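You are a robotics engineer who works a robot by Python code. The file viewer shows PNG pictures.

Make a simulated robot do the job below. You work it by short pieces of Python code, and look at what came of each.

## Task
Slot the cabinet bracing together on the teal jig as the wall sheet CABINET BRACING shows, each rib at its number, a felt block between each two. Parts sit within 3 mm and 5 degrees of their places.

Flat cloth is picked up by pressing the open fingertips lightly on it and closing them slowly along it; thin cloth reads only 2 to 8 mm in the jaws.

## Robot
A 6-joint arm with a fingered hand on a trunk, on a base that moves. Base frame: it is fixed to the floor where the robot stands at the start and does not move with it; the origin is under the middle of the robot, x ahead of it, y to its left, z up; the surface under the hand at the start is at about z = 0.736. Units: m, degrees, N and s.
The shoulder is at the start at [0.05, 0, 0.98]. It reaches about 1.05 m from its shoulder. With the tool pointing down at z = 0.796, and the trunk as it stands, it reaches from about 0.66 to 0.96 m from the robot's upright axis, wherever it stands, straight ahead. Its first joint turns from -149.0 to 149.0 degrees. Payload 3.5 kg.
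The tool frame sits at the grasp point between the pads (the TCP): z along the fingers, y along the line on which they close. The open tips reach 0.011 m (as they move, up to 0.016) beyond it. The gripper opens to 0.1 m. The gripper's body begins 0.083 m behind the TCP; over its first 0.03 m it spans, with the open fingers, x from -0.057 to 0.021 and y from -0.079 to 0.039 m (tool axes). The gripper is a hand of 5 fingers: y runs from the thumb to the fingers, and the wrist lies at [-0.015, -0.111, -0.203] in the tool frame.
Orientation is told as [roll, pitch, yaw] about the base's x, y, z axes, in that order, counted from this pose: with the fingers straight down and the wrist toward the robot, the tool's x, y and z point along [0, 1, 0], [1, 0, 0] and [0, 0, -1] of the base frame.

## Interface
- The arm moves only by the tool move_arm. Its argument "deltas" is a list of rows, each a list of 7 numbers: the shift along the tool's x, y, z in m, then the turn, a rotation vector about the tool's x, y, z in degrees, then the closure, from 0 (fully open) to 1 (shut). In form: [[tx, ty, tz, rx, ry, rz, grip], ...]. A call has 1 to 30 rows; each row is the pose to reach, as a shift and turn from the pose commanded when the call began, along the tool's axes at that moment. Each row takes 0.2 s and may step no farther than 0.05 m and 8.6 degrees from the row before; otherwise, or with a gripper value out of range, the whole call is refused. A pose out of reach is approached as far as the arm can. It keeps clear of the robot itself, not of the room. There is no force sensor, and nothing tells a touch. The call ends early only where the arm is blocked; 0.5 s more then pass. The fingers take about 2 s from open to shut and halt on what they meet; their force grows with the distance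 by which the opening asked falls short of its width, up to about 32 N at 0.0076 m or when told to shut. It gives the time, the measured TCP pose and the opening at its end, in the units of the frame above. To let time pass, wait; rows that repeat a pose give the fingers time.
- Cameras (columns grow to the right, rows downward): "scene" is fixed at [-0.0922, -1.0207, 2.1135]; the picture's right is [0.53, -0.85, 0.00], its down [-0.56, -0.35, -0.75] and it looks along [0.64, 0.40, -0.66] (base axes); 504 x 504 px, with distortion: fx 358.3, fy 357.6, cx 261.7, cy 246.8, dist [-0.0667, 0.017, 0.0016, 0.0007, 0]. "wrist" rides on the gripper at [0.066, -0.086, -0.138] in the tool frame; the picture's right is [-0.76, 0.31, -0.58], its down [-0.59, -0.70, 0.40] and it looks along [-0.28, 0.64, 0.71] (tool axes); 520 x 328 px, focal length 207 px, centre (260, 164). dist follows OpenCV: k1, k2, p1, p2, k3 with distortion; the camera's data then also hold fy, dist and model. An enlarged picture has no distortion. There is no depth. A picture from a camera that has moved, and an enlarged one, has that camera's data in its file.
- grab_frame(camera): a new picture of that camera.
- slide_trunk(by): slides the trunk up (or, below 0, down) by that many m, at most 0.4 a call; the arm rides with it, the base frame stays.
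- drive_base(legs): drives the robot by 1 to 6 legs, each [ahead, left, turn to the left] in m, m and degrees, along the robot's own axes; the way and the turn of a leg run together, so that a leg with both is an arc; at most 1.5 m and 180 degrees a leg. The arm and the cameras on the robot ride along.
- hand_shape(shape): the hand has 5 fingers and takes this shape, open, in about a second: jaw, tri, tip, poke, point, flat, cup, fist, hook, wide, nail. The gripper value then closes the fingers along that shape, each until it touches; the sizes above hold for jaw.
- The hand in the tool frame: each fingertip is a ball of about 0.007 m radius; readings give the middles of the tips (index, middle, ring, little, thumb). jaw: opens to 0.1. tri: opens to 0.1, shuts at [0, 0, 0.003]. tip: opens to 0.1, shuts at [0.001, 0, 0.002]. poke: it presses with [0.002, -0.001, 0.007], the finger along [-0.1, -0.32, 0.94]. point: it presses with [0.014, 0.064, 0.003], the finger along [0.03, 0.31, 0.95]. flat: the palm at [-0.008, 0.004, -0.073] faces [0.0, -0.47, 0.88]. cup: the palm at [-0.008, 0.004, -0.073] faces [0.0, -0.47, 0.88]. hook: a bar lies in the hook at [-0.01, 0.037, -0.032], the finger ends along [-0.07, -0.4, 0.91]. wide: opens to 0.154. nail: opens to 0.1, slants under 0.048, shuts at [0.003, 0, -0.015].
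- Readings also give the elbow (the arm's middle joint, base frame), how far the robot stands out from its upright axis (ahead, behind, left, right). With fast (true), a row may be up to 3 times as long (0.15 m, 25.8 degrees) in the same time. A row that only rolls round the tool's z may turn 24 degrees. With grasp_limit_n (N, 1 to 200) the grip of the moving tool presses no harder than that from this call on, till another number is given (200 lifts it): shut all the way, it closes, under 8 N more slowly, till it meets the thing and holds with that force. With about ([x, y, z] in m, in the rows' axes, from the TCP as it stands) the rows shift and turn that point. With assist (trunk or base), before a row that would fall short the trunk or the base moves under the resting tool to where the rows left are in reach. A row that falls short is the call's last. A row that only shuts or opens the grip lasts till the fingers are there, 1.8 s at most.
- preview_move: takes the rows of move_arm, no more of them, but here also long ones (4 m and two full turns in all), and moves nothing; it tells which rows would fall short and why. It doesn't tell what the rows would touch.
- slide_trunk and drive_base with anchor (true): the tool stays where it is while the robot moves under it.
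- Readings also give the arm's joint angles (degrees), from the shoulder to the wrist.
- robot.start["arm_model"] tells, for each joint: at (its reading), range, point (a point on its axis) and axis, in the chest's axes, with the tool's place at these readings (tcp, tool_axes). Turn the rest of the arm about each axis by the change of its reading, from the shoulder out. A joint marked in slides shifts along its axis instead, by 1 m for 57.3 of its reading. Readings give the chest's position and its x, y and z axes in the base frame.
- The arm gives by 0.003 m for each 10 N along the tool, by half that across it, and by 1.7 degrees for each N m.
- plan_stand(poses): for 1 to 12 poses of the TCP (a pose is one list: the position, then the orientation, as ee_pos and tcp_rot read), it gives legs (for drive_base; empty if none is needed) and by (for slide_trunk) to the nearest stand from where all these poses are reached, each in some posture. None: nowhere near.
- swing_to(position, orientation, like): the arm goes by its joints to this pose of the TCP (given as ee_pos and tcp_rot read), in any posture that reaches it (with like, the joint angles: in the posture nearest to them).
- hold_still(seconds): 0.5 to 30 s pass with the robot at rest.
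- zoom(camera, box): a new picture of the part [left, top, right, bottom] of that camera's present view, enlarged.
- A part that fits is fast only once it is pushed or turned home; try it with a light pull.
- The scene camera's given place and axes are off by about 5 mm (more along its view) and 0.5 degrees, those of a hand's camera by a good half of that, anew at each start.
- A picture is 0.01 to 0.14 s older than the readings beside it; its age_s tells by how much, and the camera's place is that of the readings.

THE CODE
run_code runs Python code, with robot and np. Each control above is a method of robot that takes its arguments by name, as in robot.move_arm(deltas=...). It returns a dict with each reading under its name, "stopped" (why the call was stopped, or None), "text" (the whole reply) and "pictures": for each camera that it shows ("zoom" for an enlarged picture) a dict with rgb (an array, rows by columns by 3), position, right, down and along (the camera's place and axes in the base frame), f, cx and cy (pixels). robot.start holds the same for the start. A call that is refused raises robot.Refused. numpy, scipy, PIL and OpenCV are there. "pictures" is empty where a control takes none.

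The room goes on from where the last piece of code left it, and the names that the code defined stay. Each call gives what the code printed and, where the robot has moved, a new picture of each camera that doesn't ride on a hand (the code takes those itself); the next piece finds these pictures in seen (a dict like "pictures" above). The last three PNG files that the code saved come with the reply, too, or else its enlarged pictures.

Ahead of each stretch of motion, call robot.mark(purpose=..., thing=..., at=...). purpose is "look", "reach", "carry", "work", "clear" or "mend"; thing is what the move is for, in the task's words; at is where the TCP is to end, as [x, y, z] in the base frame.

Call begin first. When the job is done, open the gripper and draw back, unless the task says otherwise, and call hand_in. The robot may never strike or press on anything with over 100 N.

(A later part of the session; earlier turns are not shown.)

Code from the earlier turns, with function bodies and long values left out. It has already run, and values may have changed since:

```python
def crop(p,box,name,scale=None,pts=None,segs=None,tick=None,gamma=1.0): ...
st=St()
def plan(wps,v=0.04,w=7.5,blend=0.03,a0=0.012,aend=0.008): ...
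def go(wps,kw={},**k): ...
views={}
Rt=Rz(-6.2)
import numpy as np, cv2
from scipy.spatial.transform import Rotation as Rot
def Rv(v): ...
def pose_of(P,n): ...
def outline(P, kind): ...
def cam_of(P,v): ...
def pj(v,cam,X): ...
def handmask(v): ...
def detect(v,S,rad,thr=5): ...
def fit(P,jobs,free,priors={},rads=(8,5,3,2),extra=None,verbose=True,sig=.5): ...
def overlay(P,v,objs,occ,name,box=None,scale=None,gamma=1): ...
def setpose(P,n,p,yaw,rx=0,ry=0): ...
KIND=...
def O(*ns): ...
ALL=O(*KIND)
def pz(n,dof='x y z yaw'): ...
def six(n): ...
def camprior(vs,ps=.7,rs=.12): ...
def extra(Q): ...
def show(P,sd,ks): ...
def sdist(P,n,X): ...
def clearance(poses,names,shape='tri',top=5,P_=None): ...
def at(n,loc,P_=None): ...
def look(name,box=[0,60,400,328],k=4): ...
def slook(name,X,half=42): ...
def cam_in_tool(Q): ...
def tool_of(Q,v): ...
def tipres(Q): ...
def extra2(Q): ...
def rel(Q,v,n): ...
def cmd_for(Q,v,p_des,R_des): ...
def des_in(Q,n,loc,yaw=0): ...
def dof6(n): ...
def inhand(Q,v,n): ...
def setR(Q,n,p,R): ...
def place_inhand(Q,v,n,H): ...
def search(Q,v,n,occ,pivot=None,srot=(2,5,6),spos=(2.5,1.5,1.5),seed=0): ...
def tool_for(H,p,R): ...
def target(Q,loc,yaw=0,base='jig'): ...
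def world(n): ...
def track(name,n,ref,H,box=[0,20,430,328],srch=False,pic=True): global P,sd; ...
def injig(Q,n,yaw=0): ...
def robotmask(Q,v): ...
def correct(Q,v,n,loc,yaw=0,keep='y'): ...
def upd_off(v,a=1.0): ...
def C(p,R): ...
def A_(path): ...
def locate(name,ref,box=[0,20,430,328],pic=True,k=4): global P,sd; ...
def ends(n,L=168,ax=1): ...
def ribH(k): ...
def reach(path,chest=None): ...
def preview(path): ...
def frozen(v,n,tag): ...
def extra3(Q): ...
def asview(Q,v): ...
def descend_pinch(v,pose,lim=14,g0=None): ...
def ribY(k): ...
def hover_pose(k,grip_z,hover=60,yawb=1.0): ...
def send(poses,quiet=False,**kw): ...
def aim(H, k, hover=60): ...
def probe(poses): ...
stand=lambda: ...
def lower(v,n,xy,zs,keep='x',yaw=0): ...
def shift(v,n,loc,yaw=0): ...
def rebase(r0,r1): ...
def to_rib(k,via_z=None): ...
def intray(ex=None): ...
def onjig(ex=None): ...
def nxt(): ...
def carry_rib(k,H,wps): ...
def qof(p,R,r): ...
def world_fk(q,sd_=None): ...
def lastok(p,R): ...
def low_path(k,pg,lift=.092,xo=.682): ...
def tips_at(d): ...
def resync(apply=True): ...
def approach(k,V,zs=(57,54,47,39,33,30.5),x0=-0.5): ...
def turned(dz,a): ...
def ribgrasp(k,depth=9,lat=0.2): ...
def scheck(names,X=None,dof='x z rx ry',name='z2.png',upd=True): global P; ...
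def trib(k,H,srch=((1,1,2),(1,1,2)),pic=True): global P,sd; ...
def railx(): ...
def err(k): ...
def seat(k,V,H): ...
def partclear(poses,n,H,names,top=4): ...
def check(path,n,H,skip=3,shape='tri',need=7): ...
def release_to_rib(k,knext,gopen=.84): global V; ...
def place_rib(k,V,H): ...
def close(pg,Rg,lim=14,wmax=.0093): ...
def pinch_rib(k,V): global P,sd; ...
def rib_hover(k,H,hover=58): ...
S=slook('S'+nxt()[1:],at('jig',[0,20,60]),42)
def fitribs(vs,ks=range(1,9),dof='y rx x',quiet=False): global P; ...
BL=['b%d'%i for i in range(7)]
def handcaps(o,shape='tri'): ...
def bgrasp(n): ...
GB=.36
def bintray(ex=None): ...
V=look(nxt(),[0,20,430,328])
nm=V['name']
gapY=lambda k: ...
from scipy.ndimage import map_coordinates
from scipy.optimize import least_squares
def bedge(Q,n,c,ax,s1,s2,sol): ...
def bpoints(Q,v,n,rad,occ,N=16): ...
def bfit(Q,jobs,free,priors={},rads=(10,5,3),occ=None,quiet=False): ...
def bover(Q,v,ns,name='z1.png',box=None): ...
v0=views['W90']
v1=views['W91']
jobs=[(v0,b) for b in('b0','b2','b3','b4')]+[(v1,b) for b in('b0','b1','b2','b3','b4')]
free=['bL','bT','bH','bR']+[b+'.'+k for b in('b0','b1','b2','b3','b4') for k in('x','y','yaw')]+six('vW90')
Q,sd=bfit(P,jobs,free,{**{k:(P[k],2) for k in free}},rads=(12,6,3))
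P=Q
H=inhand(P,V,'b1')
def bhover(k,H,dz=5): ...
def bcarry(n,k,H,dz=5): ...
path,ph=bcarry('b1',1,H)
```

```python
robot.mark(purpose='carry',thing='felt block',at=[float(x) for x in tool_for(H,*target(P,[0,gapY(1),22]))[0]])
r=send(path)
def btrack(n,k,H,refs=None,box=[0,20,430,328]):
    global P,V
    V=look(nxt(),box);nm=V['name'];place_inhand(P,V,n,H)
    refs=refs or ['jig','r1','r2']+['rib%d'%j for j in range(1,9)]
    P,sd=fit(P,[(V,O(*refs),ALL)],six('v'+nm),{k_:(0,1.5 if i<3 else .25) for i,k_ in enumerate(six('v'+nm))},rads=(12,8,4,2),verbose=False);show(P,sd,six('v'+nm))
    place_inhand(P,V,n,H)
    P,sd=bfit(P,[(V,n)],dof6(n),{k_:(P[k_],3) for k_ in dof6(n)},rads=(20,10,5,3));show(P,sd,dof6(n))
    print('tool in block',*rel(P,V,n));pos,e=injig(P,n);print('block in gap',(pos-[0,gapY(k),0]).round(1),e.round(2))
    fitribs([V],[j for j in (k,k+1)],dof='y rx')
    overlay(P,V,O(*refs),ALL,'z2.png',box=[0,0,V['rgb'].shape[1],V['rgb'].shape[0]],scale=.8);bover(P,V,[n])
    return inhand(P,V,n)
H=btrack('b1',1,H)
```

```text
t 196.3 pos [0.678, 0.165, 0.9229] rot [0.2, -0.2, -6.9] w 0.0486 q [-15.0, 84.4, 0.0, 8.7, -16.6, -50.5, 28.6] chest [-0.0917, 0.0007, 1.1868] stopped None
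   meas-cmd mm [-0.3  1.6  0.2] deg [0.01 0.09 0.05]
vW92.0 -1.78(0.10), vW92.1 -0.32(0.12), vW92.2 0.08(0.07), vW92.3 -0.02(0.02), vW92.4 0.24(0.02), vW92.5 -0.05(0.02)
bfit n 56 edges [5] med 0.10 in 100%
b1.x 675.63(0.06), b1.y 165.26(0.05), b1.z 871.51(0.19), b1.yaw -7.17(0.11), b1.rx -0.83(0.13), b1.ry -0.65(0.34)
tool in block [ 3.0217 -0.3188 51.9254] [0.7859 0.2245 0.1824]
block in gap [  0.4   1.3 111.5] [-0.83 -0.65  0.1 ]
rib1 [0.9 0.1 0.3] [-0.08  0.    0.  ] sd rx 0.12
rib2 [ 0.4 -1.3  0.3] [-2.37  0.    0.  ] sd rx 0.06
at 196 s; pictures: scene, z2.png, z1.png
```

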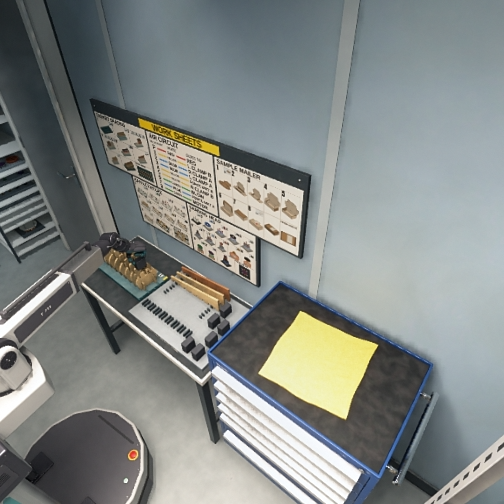

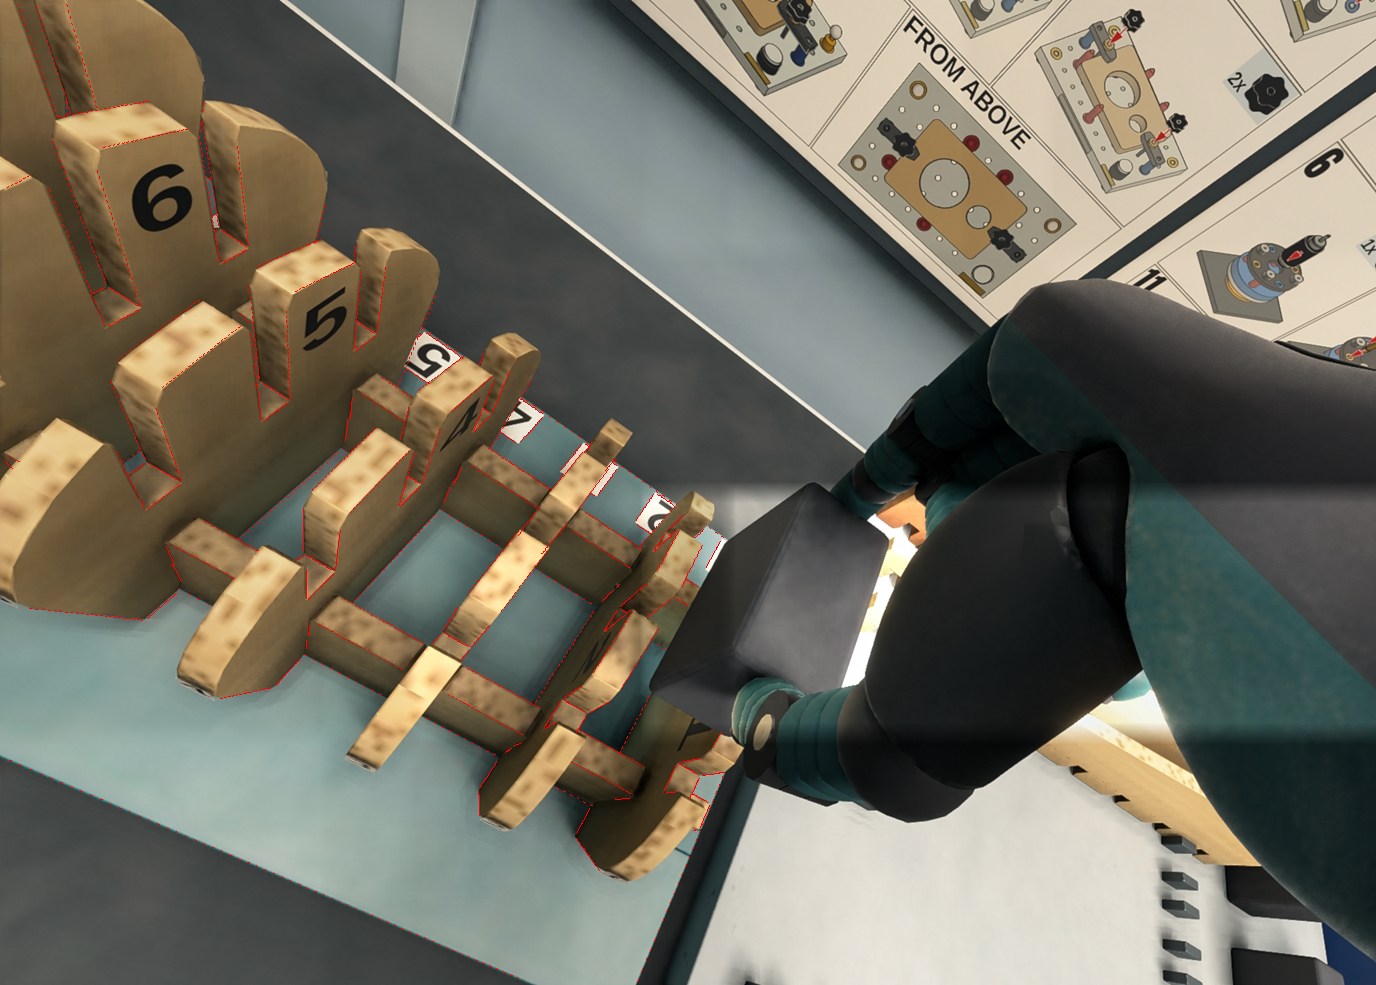

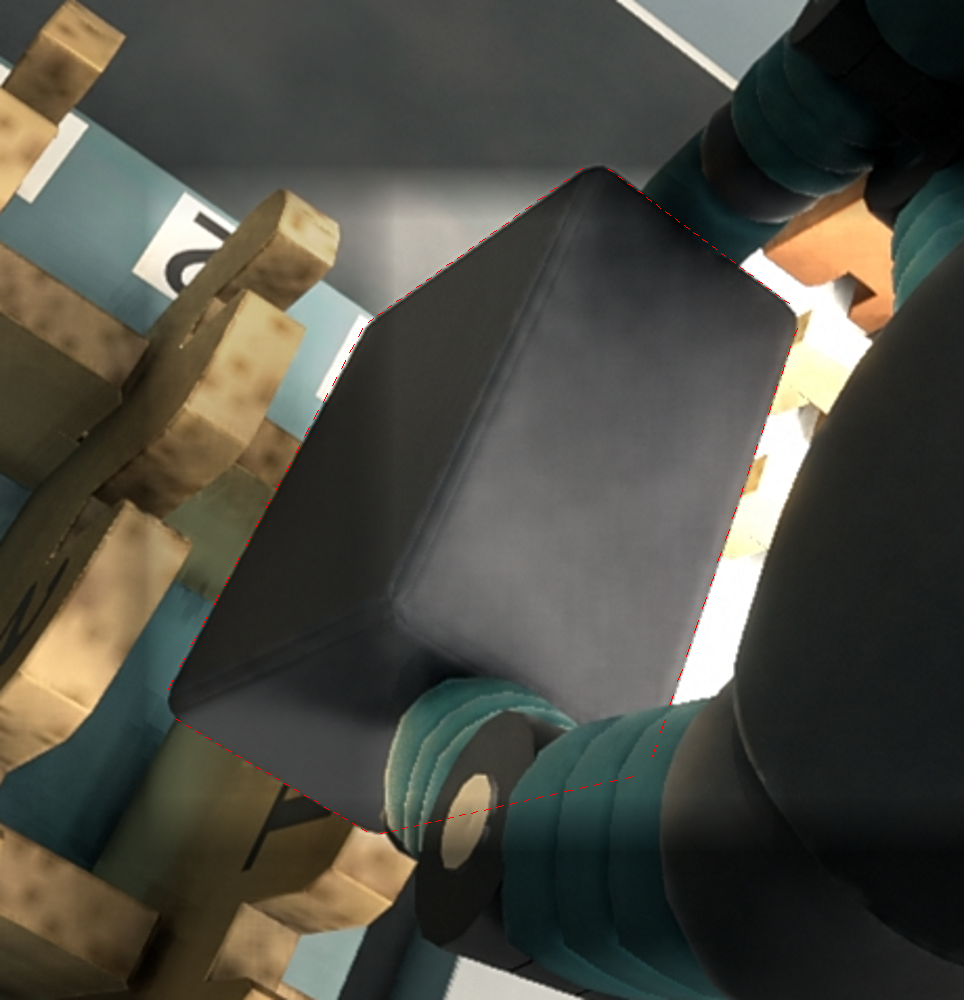

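```python
for z in(26,22,20,18,14):
    p,R=shift(V,'b1',[0.4,gapY(1)-.2,z]);pa=tool_of(P,V)[0]+p-V['cmd'][0];Ra=tool_of(P,V)[1]
    print(z,end=' ');clearance([(pa,Ra,.42)],onjig(),'tip',top=7)
```

```text
26 clear mm: [('b1', 'palm', -20.1), ('b1', 'index1', -15.2), ('b1', 'middle1', -12.2), ('b1', 'middle', -6.8), ('rib1', 'middle', 0.7), ('b1', 'index', 3.3), ('b1', 'ring', 3.5)]
22 clear mm: [('b1', 'palm', -20.1), ('b1', 'index1', -15.1), ('b1', 'middle1', -12.3), ('b1', 'middle', -2.8), ('rib1', 'middle', -0.7), ('b1', 'ring', 3.4), ('b1', 'index', 3.5)]
20 clear mm: [('b1', 'palm', -20.2), ('b1', 'index1', -15.1), ('b1', 'middle1', -12.3), ('rib1', 'middle', -1.1), ('b1', 'middle', -0.8), ('b1', 'ring', 3.4), ('rib1', 'ring', 3.7)]
18 clear mm: [('b1', 'palm', -20.2), ('b1', 'index1', -15.1), ('b1', 'middle1', -12.3), ('rib1', 'middle', -1.4), ('b1', 'middle', 1.2), ('rib1', 'ring', 1.7), ('b1', 'ring', 3.5)]
14 clear mm: [('b1', 'palm', -20.3), ('b1', 'index1', -15.0), ('b1', 'middle1', -12.4), ('rib1', 'ring', -2.3), ('rib1', 'middle', -1.8), ('rib2', 'index', 3.8), ('rib1', 'middle1', 4.2)]
at 196 s; pictures: none, as the robot has not moved
```

```python
p,R=shift(V,'b1',[0.4,gapY(1)-.2,21])
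r=go([(p,R,None)],v=.022,a0=.008,aend=.005)
H=btrack('b1',1,H)
print(r['fingertips'])
```

```text
t 198.2 pos [0.678, 0.1608, 0.8313] rot [0.2, -0.2, -6.9] w 0.0486 q [-14.8, 76.3, 0.0, 9.6, -18.8, -42.6, 31.7] chest [-0.0918, 0.0007, 1.1868] stopped None
   meas-cmd mm [-0.1 -1.1 -1. ] deg [0.01 0.09 0.05]
vW93.0 -0.65(0.05), vW93.1 1.85(0.06), vW93.2 0.11(0.04), vW93.3 0.05(0.02), vW93.4 0.22(0.02), vW93.5 -0.06(0.02)
bfit n 6 edges [2] med 0.14 in 100%
b1.x 675.94(1.93), b1.y 162.00(2.08), b1.z 779.15(2.20), b1.yaw -5.66(1.48), b1.rx -0.13(2.33), b1.ry 0.25(2.42)
tool in block [ 2.6814  0.5645 52.1638] [ 0.112  -0.6872 -1.302 ]
block in gap [ 1.1 -1.9 19.1] [-0.13  0.25  1.6 ]
rib1 [0.9 0.1 0.3] [ 0.32  0.   -0.  ] sd rx 0.11
rib2 [ 0.4 -1.2  0.3] [-2.35  0.    0.  ] sd rx 0.04
[[-0.0006, 0.0297, 0.0041], [-0.0086, -0.0143, -0.0486], [-0.024, -0.0194, -0.0551], [-0.0326, -0.0171, -0.0617], [0.0006, -0.0334, 0.0036]]
at 198 s; pictures: scene, z2.png, z1.png
```

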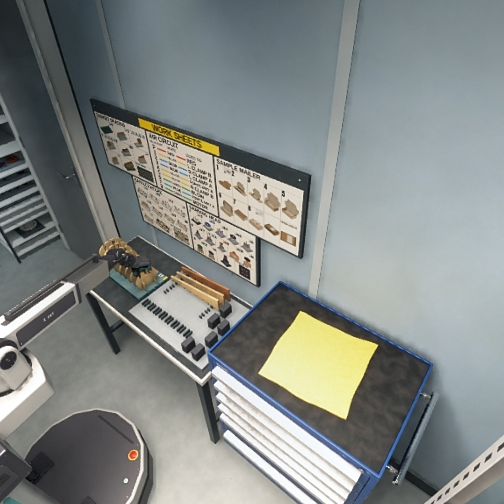

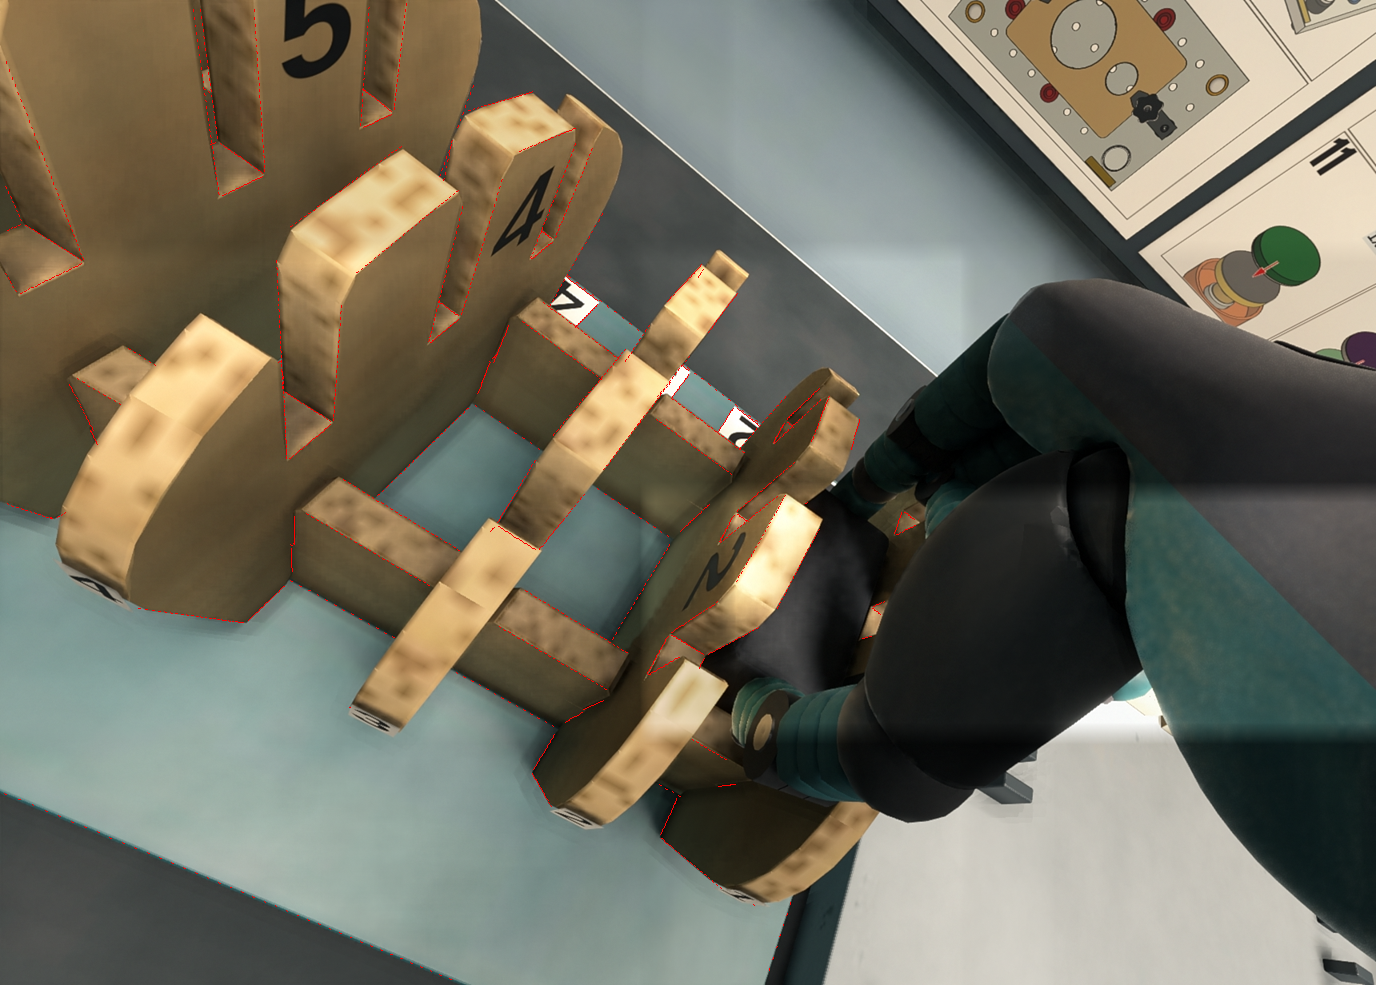

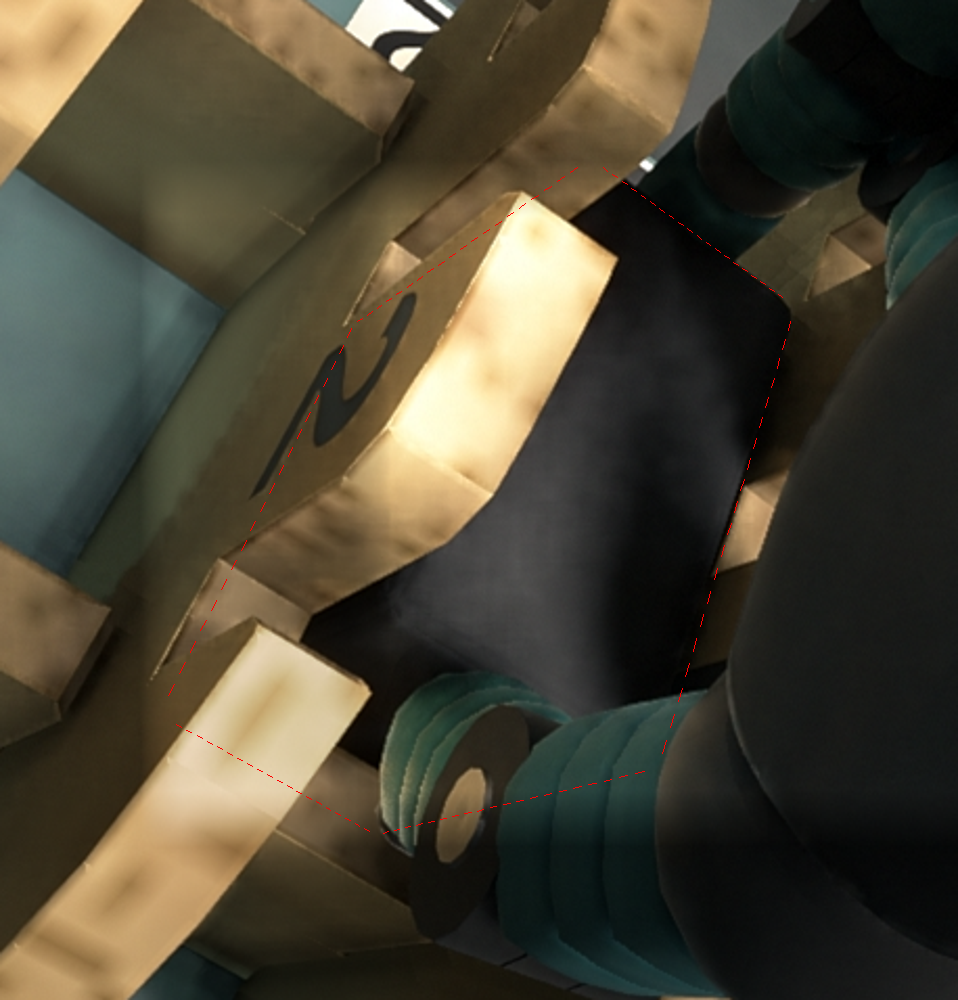

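```python
robot.mark(purpose='clear',thing='felt block',at=[float(x) for x in st.p+[0,0,.05]])
r=send([(st.p,st.R,.40)])
print(r['fingertips'])
def bseat(n,k,z=0.):
    setR(P,n,*target(P,[0.2,gapY(k),z]))
bseat('b1',1)
V=locate(nxt(),['jig','r1','r2']+['rib%d'%j for j in range(1,9)],pic=False)
bover(P,V,['b1'])
fitribs([V],[1,2,3],dof='y rx')
```

```text
t 199.6 pos [0.6779, 0.1608, 0.8314] rot [0.2, -0.2, -6.9] w 0.0599 q [-14.8, 76.3, 0.0, 9.6, -18.8, -42.7, 31.7] chest [-0.0918, 0.0007, 1.1868] stopped None
   meas-cmd mm [-0.2 -1.1 -0.9] deg [0.01 0.09 0.05]
[[-0.0003, 0.0348, 0.004], [-0.0086, -0.0143, -0.0486], [-0.0227, -0.0203, -0.0543], [-0.0326, -0.0171, -0.0617], [0.0001, -0.0397, 0.004]]
W94/jig 85/85 med 0.15 in 98%; W94/r1 65/69 med 0.84 in 58%; W94/r2 85/87 med 0.39 in 79%; W94/rib1 33/37 med 0.77 in 73%; W94/rib2 158/164 med 0.27 in 92%; W94/rib3 81/87 med 0.42 in 75%; W94/rib4 218/235 med 0.49 in 90%; W94/rib5 141/164 med 0.48 in 72%
vW94.0 -0.78(0.06), vW94.1 1.79(0.06), vW94.2 0.15(0.04), vW94.3 0.06(0.02), vW94.4 0.21(0.02), vW94.5 -0.07(0.02)
rib1 [0.9 0.1 0.3] [ 0.38  0.   -0.  ] sd rx 0.11
rib2 [ 0.4 -1.2  0.3] [-2.33  0.    0.  ] sd rx 0.04
rib3 [ 0.2 -0.   0.3] [-0.26  0.   -0.  ] sd rx 0.12
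at 200 s; pictures: scene, z1.png
```

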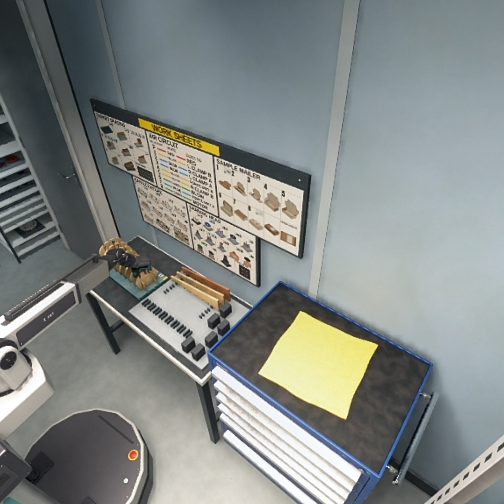

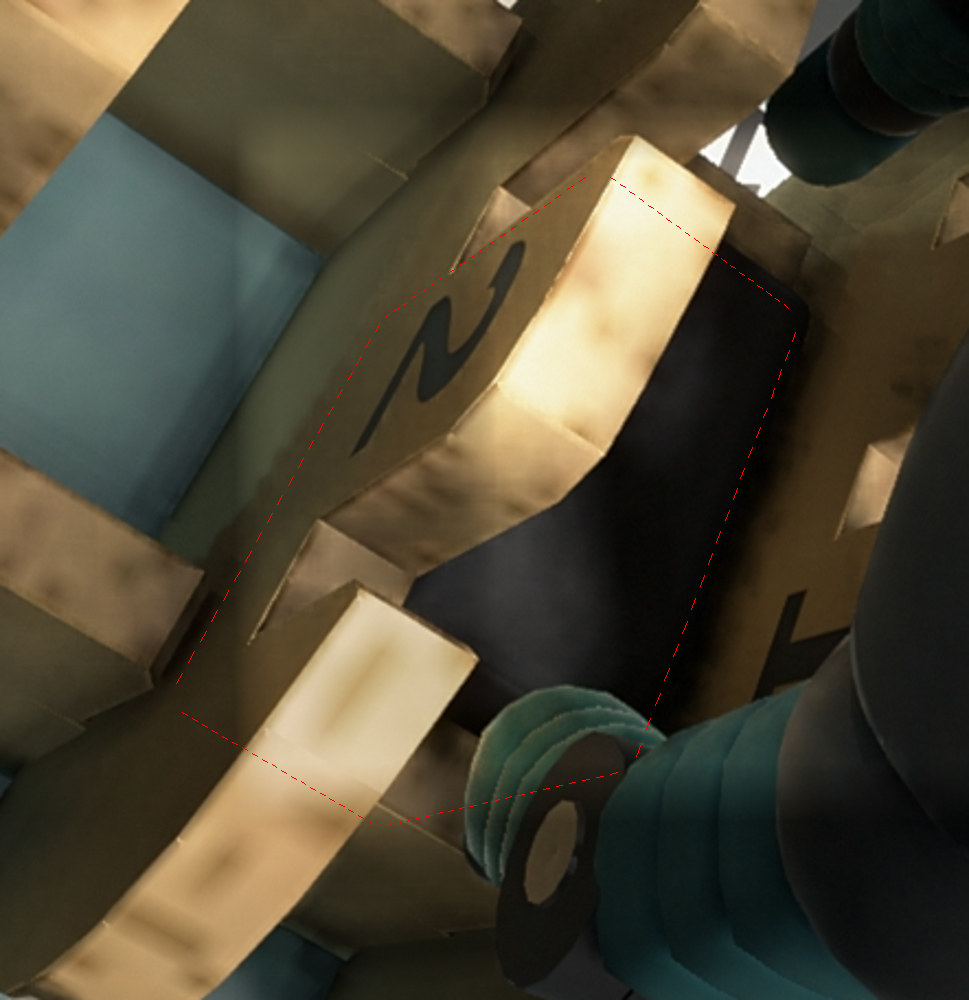

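```python
setR(P,'b1',*target(P,[0.6,gapY(1)-1.2,0]))
def bgrasp(n): return des_in(P,n,[1.0,0.,52.],0)
def breach(n,k):
    pg,Rg=C(*bgrasp(n));p0=st.p.copy();zt=.760+(ribH(k)+22)/1000
    pm=target(P,[0,-185,0])[0];pm[2]=max(.760+.125,zt-.02*(k>2))
    wp=[(np.r_[p0[:2],zt+.012],None,None)]+([(pm,None,GB)] if k>1 else [])+[(pg+[0,0,.055],Rg,GB),(pg,Rg,GB)]
    path=plan(wp,v=.045,blend=.025)
    print(len(path),'rows');reach(path);clearance(A_(path[1:]),[m for m in KIND],'tip',top=6)
    return path,pg,Rg
path,pg,Rg=breach('b2',1)
print(np.array([p for p,_,_ in path]).round(3))
```

```text
16 rows
boom 0.605..0.678 (0.480..0.811), wrist bend 42..47 (115)
clear mm: [('b2', 'thumb', 4.4), ('b2', 'index', 6.0), ('b3', 'index', 6.3), ('rib1', 'thumb', 13.8), ('b2', 'thumb1', 15.5), ('rib2', 'thumb', 16.0)]
[[ 0.678  0.162  0.844]
 [ 0.678  0.162  0.872]
 [ 0.677  0.14   0.893]
 [ 0.674  0.095  0.89 ]
 [ 0.671  0.051  0.887]
 [ 0.669  0.006  0.884]
 [ 0.666 -0.038  0.882]
 [ 0.663 -0.083  0.879]
 [ 0.661 -0.127  0.876]
 [ 0.658 -0.172  0.873]
 [ 0.656 -0.217  0.871]
 [ 0.653 -0.261  0.868]
 [ 0.651 -0.297  0.86 ]
 [ 0.65  -0.304  0.836]
 [ 0.65  -0.304  0.818]
 [ 0.65  -0.304  0.81 ]]
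at 200 s; pictures: none, as the robot has not moved
```

```python
def bpick(n,path,pg,Rg):
    global P,V
    robot.mark(purpose='reach',thing='felt block',at=[float(x) for x in pg])
    r=send(path)
    r=close(pg,Rg,lim=8,wmax=.055)
    V=look(nxt(),[0,20,430,328]);nm=V['name']
    P,sd=fit(P,[(V,O('tA','tB'),ALL)],six('v'+nm),{k:(0,1.2 if i<3 else .15) for i,k in enumerate(six('v'+nm))},rads=(8,4,2),verbose=False);show(P,sd,six('v'+nm))
    P,sd=bfit(P,[(V,n)],dof6(n),{k:(P[k],1.5 if k[-2:] in('.x','.y','aw') else .5) for k in dof6(n)},rads=(16,8,4,3));show(P,sd,dof6(n))
    print('tool in block',*rel(P,V,n));bover(P,V,[n]);return inhand(P,V,n)
H=bpick('b2',path,pg,Rg)
S=slook('S'+nxt()[1:],st.p+[0,0,.04],30)
cam=cam_of(P,S);pt,Rt=tool_of(P,V);segs=[]
for nme,a,b,r0,r1 in handcaps(st.r['gripper_width'],'tip'):
    if nme in('ring','little','middle'): segs.append(tuple(pj(S,cam,np.array([a,b])@Rt.T+pt)))
for t in st.r['fingertips']:
    u=pj(S,cam,(Rt@t+pt)[None])[0];segs+=[(u-[2,0],u+[2,0]),(u-[0,2],u+[0,2])]
crop(S,[0,0,S['rgb'].shape[1],S['rgb'].shape[0]],'z2.png',segs=segs,tick=0,gamma=.6)
```

```text
t 203.9 pos [0.6507, -0.3052, 0.807] rot [-0.2, -0.2, -6.3] w 0.0623 q [27.7, 74.9, 0.0, 11.4, 19.3, -41.4, -32.3] chest [-0.0925, 0.0002, 1.1872] stopped None
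   meas-cmd mm [ 0.4 -1.4 -3.2] deg [-0.22 -0.18  0.02]
closed 0.0106 [[0.0019, 0.0101, 0.0036], [-0.0089, -0.0123, -0.0319], [-0.024, -0.0158, -0.0412], [-0.0334, -0.016, -0.049], [0.0001, -0.0104, 0.0029]]
vW95.0 1.14(0.33), vW95.1 0.94(0.25), vW95.2 -0.16(0.25), vW95.3 -0.11(0.07), vW95.4 -0.09(0.09), vW95.5 -0.05(0.03)
Traceback (most recent call last):
  File "code105", line 10, in <module>
    H=bpick('b2',path,pg,Rg)
  File "code105", line 8, in bpick
    P,sd=bfit(P,[(V,n)],dof6(n),{k:(P[k],1.5 if k[-2:] in('.x','.y','aw') else .5) for k in dof6(n)},rads=(16,8,4,3));show(P,sd,dof6(n))
         ~~~~^^^^^^^^^^^^^^^^^^^^^^^^^^^^^^^^^^^^^^^^^^^^^^^^^^^^^^^^^^^^^^^^^^^^^^^^^^^^^^^^^^^^^^^^^^^^^^^^^^^^^^^^
  File "code98", line 47, in bfit
    s=least_squares(f,[Q.get(k,0.) for k in free],diff_step=None,x_scale=1.);Q.update(zip(free,s.x))
  File "code98", line 43, in f
    res=np.concatenate(res)
ValueError: need at least one array to concatenate
at 212 s; pictures: scene, 1586_zoom.png, 1587_zoom.png, 1588_zoom.png
```

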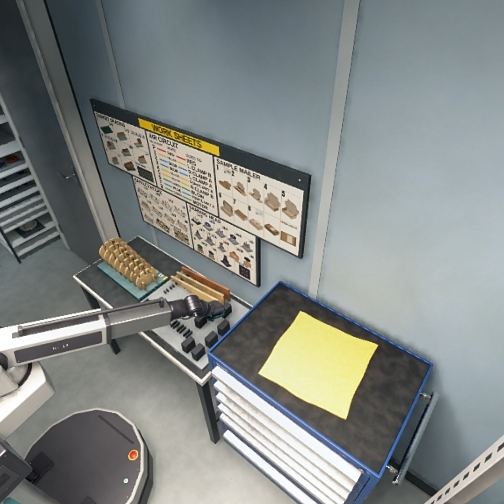

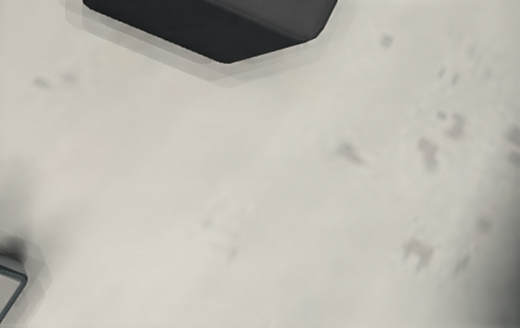

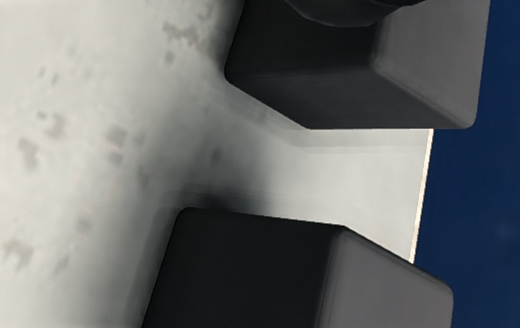

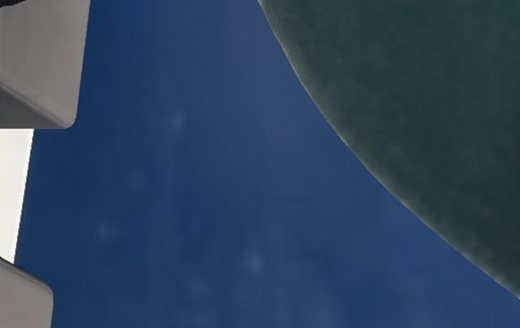

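```python
overlay(P,V,O(*bintray(),'tA'),ALL,'z1.png',box=[0,0,V['rgb'].shape[1],V['rgb'].shape[0]],scale=.8)
S=slook('S'+nxt()[1:],at('b2',[0,0,40]),30)
crop(S,[0,0,S['rgb'].shape[1],S['rgb'].shape[0]],'z2.png',segs=[],tick=0,gamma=.6)
for l in st.log[-3:]: print(l['text'])
```

```text
clock: 199.6
ee_pos: [0.6779, 0.1608, 0.8314]
tcp_rot: [0.2, -0.2, -6.9]
gripper_width: 0.0599
shape: tip
fingertips: [[-0.0003, 0.0348, 0.004], [-0.0086, -0.0143, -0.0486], [-0.0227, -0.0203, -0.0543], [-0.0326, -0.0171, -0.0617], [0.0001, -0.0397, 0.004]]
joint angles: [-14.8, 76.3, 0.0, 9.6, -18.8, -42.7, 31.7]
elbow: [0.4729, 0.1359, 1.0572]
joints allow a turn about the tool's z of: [110.0, -130.0]
trunk travel left (down, up): [-0.682, 0.028]
robot x, y, heading: [-0.0917, -0.0008, -0.1]
stands out: [0.814, 0.314, 0.31, 0.31]
chest position: [-0.0918, 0.0007, 1.1868]
chest axes: [[1.0, -0.0025, 0.0005], [0.0025, 1.0, -0.001], [-0.0005, 0.001, 1.0]]
clock: 203.9
ee_pos: [0.6507, -0.3052, 0.807]
tcp_rot: [-0.2, -0.2, -6.3]
gripper_width: 0.0623
shape: tip
fingertips: [[-0.0007, 0.0395, 0.0031], [-0.0089, -0.0123, -0.0319], [-0.024, -0.0158, -0.0412], [-0.0334, -0.016, -0.049], [0.0001, -0.0397, 0.004]]
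joint angles: [27.7, 74.9, 0.0, 11.4, 19.3, -41.4, -32.3]
elbow: [0.4488, -0.2592, 1.0381]
joints allow a turn about the tool's z of: [130.0, -80.0]
trunk travel left (down, up): [-0.682, 0.028]
robot x, y, heading: [-0.0917, -0.0008, -0.1]
stands out: [0.79, 0.314, 0.31, 0.367]
chest position: [-0.0925, 0.0002, 1.1872]
chest axes: [[1.0, -0.0025, 0.0006], [0.0025, 1.0, 0.0], [-0.0006, 0.0, 1.0]]
clock: 209.8
ee_pos: [0.6508, -0.3052, 0.807]
tcp_rot: [-0.2, -0.2, -6.3]
gripper_width: 0.0106
shape: tip
fingertips: [[0.0019, 0.0101, 0.0036], [-0.0089, -0.0123, -0.0319], [-0.024, -0.0158, -0.0412], [-0.0334, -0.016, -0.049], [0.0001, -0.0104, 0.0029]]
joint angles: [27.7, 74.9, 0.0, 11.5, 19.3, -41.4, -32.3]
elbow: [0.4488, -0.2592, 1.0381]
joints allow a turn about the tool's z of: [130.0, -80.0]
trunk travel left (down, up): [-0.682, 0.028]
robot x, y, heading: [-0.0917, -0.0008, -0.1]
stands out: [0.784, 0.314, 0.31, 0.367]
chest position: [-0.0925, 0.0002, 1.1872]
chest axes: [[1.0, -0.0025, 0.0005], [0.0025, 1.0, 0.0], [-0.0005, 0.0, 1.0]]
at 214 s; pictures: z1.png, z2.png
```

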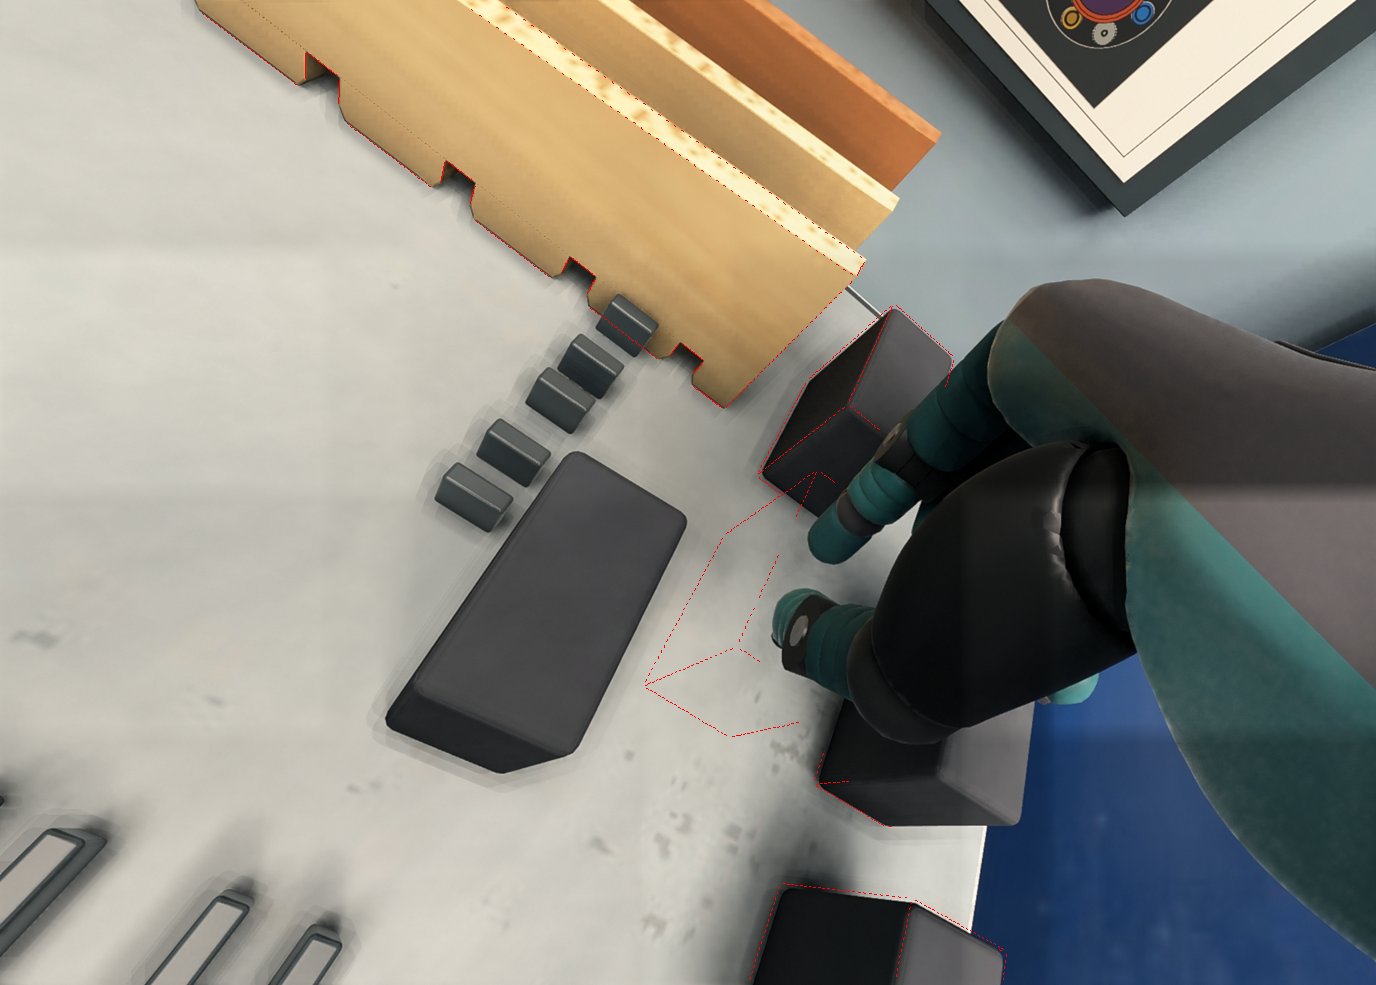

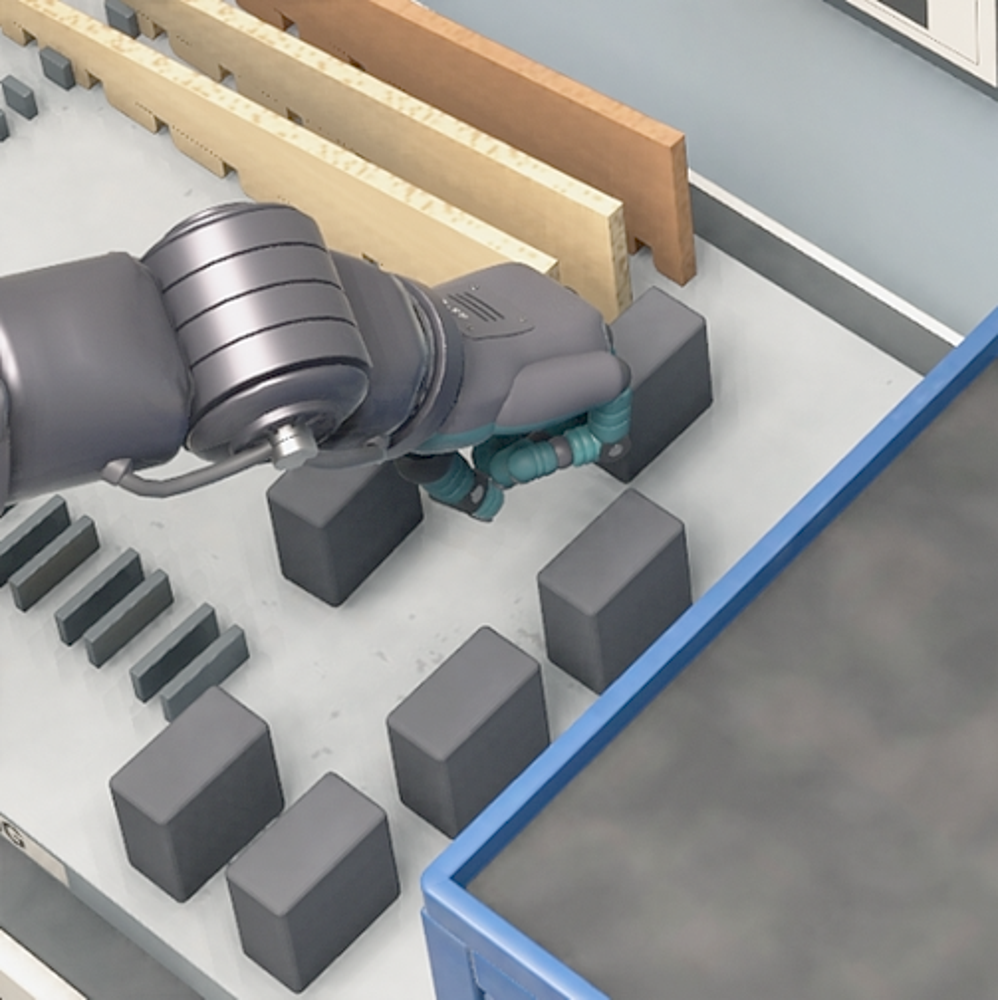

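```python
def backproj(v,u,z):
    c,R=cam_of(P,v);d=R[0]*(u[0]-v['cx'])/v['f']+R[1]*(u[1]-v['cy'])/v['f']+R[2];return c+d*(z-c[2])/d[2]
cs=np.array([backproj(V,np.array(u)/.8,.7587+.054) for u in[(572,447),(692,517),(575,762),(412,692)]]);print(cs.round(4),np.linalg.norm(cs-np.roll(cs,1,0),axis=1))
c=cs.mean(0);d=(cs[0]+cs[1]-cs[2]-cs[3]);Q=dict(P);Q['b2.x'],Q['b2.y'],Q['b2.yaw']=c[0]*1000,c[1]*1000,np.degrees(np.arctan2(d[1],d[0]));Q['b2.z']=758.7;Q['b2.rx']=Q['b2.ry']=0.
Q,sd=bfit(Q,[(V,'b2')],pz('b2','x y yaw'),rads=(20,10,5,3));show(Q,sd,pz('b2','x y yaw'))
Q2,sd=bfit(Q,[(V,'b2')],pz('b2','x y yaw')+['bL','bH'],rads=(5,3));show(Q2,sd,pz('b2','x y yaw')+['bL','bH'])
Q3,sd=bfit(Q,[(V,b) for b in('b3','b5','b6')],[k for b in('b3','b5','b6') for k in pz(b,'x y yaw')],{k:(Q[k],2) for b in('b3','b5','b6') for k in pz(b,'x y yaw')},rads=(8,5,3));show(Q3,sd,[k for b in('b3','b5','b6') for k in pz(b,'x y yaw')])
bover(Q3,V,['b2','b3','b5','b6'])
```

```text
[[ 0.6471 -0.2366  0.8127]
 [ 0.6464 -0.266   0.8127]
 [ 0.5929 -0.2644  0.8127]
 [ 0.5939 -0.2355  0.8127]] [0.0531 0.0295 0.0535 0.0289]
bfit n 96 edges [6] med 0.16 in 67%
b2.x 620.11(0.02), b2.y -249.99(0.02), b2.yaw -2.26(0.05)
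bfit n 96 edges [6] med 0.07 in 100%
b2.x 619.95(0.04), b2.y -249.96(0.02), b2.yaw -2.28(0.04), bL 52.96(0.07), bH 56.27(0.12)
bfit n 113 edges [4, 3, 2] med 0.10 in 100%
b3.x 728.61(0.06), b3.y -312.79(0.03), b3.yaw -6.19(0.11), b5.x 563.23(0.02), b5.y -355.36(0.06), b5.yaw -5.47(0.14), b6.x 642.41(0.03), b6.y -363.65(0.13), b6.yaw -6.24(0.24)
at 214 s; pictures: z1.png
```

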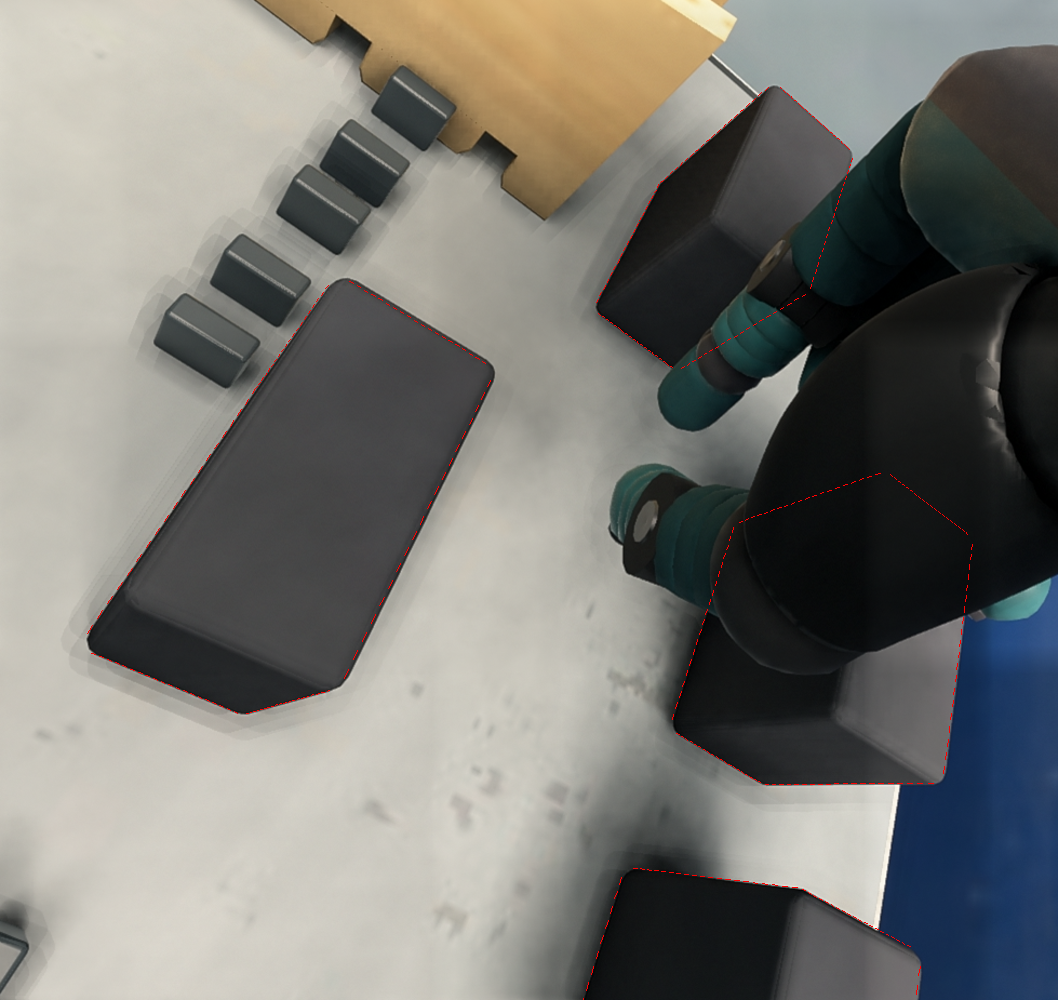

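```python
P=Q3
pg,Rg=C(*bgrasp('b2'))
robot.mark(purpose='mend',thing='felt block',at=[float(x) for x in pg])
path=plan([(st.p+[0,0,.03],None,.6),(pg+[0,0,.033],Rg,.28),(pg+[0,0,.025],Rg,.28)],v=.025,blend=.015)
print(len(path));clearance(A_(path),list(KIND),'tip',top=5)
r=send(path,grasp_limit_n=14);print(r['fingertips'])
def blook(n,others=None):
    global P,V
    V=look(nxt(),[0,20,430,328]);nm=V['name']
    P,sd=fit(P,[(V,O('tA','tB'),ALL)],six('v'+nm),{k:(0,1.2 if i<3 else .15) for i,k in enumerate(six('v'+nm))},rads=(8,4,2),verbose=False)
    ns=[b for b in bintray() if np.linalg.norm(pose_of(P,b)[0]-pose_of(P,n)[0])<.13]
    fr=[k for b in ns for k in pz(b,'x y yaw')]
    P,sd=bfit(P,[(V,b) for b in ns],fr+six('v'+nm),{**{k:(P[k],1.) for k in fr},**{k:(P[k],.6 if i<3 else .06) for i,k in enumerate(six('v'+nm))}},rads=(14,7,4,3));show(P,sd,six('v'+nm)+pz(n,'x y yaw'))
    print('tool in block',*rel(P,V,n));bover(P,V,ns)
blook('b2')
```

```text
6
clear mm: [('b2', 'thumb', 17.4), ('b2', 'index', 18.4), ('b3', 'index', 27.9), ('b2', 'thumb1', 34.7), ('b3', 'middle', 36.2)]
t 215.7 pos [0.6229, -0.2507, 0.8338] rot [-0.1, -0.2, -2.2] w 0.0625 q [25.1, 76.2, 0.0, 8.5, 20.1, -43.1, -33.8] chest [-0.0926, 0.0003, 1.1872] stopped None
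   meas-cmd mm [ 1.3 -0.7 -1.4] deg [-0.11 -0.2   0.06]
[[0.0002, 0.0394, 0.0047], [-0.0089, -0.0123, -0.0319], [-0.024, -0.0158, -0.0412], [-0.0334, -0.016, -0.049], [-0.0003, -0.0385, 0.0025]]
bfit n 103 edges [6, 1, 2, 0] med 0.05 in 99%
vW97.0 -0.08(0.39), vW97.1 -0.08(0.42), vW97.2 1.47(0.31), vW97.3 -0.06(0.05), vW97.4 -0.06(0.05), vW97.5 -0.02(0.05), b2.x 620.33(0.43), b2.y -250.28(0.47), b2.yaw -2.25(0.10)
tool in block [ 2.8171 -0.1943 75.1611] [-0.0986 -0.1917  0.0867]
at 216 s; pictures: scene, z1.png
```

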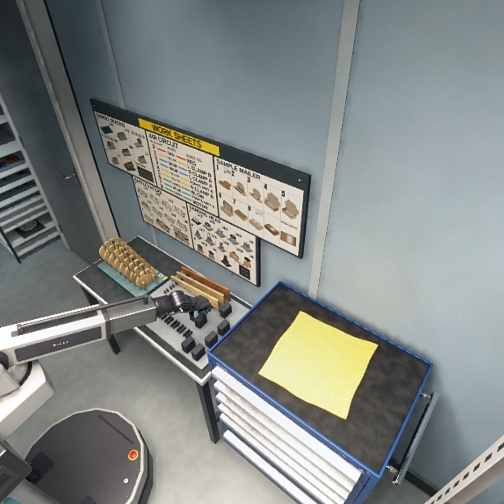

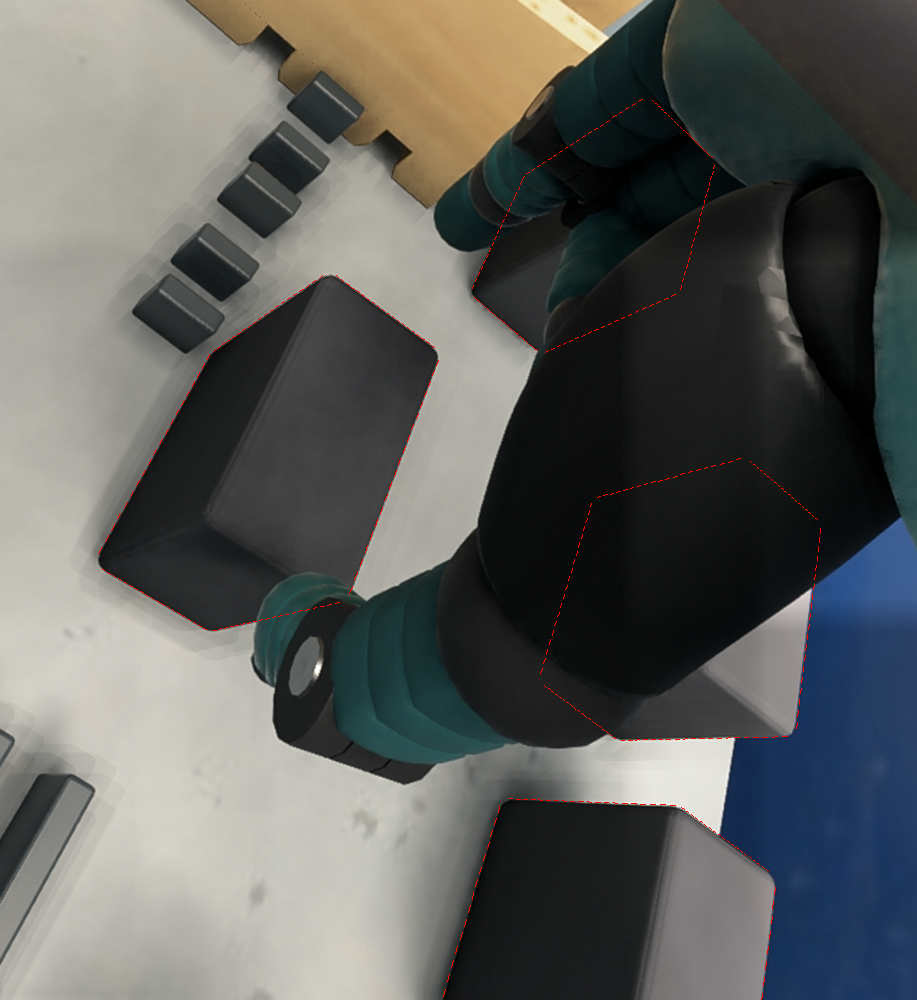

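```python
def bpick(n):
    global P,V
    pose=bgrasp(n);pg,Rg=cmd_for(P,V,*pose)
    if np.degrees(Rot.from_matrix(Rg@st.R.T).magnitude())<.8: Rg=st.R
    path=plan([(np.r_[pg[:2],st.p[2]-.010],Rg,None),(pg,Rg,None)],v=.015,a0=.008,aend=.005,blend=.005)
    r=send(path)
    r=send([(pg,Rg,1.0)],grasp_limit_n=10,quiet=True)
    if r['gripper_width']>.0505: r=send([(pg,Rg,1.0)],quiet=True)
    print('closed',r['clock'],r['gripper_width'],r['fingertips']);assert .046<r['gripper_width']<.053
    V=look(nxt(),[0,20,430,328]);nm=V['name']
    P,sd=fit(P,[(V,O('tA','tB'),ALL)],six('v'+nm),{k:(0,1.2 if i<3 else .15) for i,k in enumerate(six('v'+nm))},rads=(8,4,2),verbose=False);show(P,sd,six('v'+nm))
    P,sd=bfit(P,[(V,n)],dof6(n),{k:(P[k],1.5 if k[-2:] in('.x','.y','aw') else .5) for k in dof6(n)},rads=(16,8,4,3));show(P,sd,dof6(n))
    print('tool in block',*rel(P,V,n));bover(P,V,[n]);return inhand(P,V,n)
H=bpick('b2')
def sidehand():
    S=slook('S'+nxt()[1:],st.p+[0,0,.04],22)
    cam=cam_of(P,S);pt,Rt=tool_of(P,V);segs=[]
    for nme,a,b,r0,r1 in handcaps(st.r['gripper_width'],'tip'):
        if nme in('ring','little','middle'): segs.append(tuple(pj(S,cam,np.array([a,b])@Rt.T+pt)))
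    for t in st.r['fingertips']:
        u=pj(S,cam,(Rt@t+pt)[None])[0];segs+=[(u-[2,0],u+[2,0]),(u-[0,2],u+[0,2])]
    crop(S,[0,0,S['rgb'].shape[1],S['rgb'].shape[0]],'z2.png',segs=segs,tick=0,gamma=.6);return S
S=sidehand()
```

```text
t 216.6 pos [0.6205, -0.2498, 0.8114] rot [-0.1, -0.2, -2.2] w 0.0706 q [25.2, 74.1, 0.0, 8.8, 21.0, -41.2, -35.0] chest [-0.0925, 0.0003, 1.1872] stopped None
   meas-cmd mm [ 0.7 -0.  -0.6] deg [-0.11 -0.2   0.06]
closed 218.5 0.048 [[-0.0008, 0.0294, 0.004], [-0.008, -0.0151, -0.0407], [-0.0228, -0.0176, -0.0471], [-0.031, -0.0162, -0.0569], [-0.0002, -0.0346, 0.0027]]
vW98.0 1.23(0.44), vW98.1 -0.06(0.37), vW98.2 0.45(0.24), vW98.3 -0.04(0.08), vW98.4 -0.04(0.09), vW98.5 0.08(0.03)
bfit n 62 edges [5] med 0.07 in 100%
b2.x 618.09(0.05), b2.y -249.92(0.04), b2.z 759.46(0.15), b2.yaw -2.94(0.10), b2.rx -0.07(0.10), b2.ry 0.07(0.26)
tool in block [ 2.807  -0.191  52.5407] [-0.0716 -0.2183  0.7202]
at 219 s; pictures: scene, z1.png, z2.png
```

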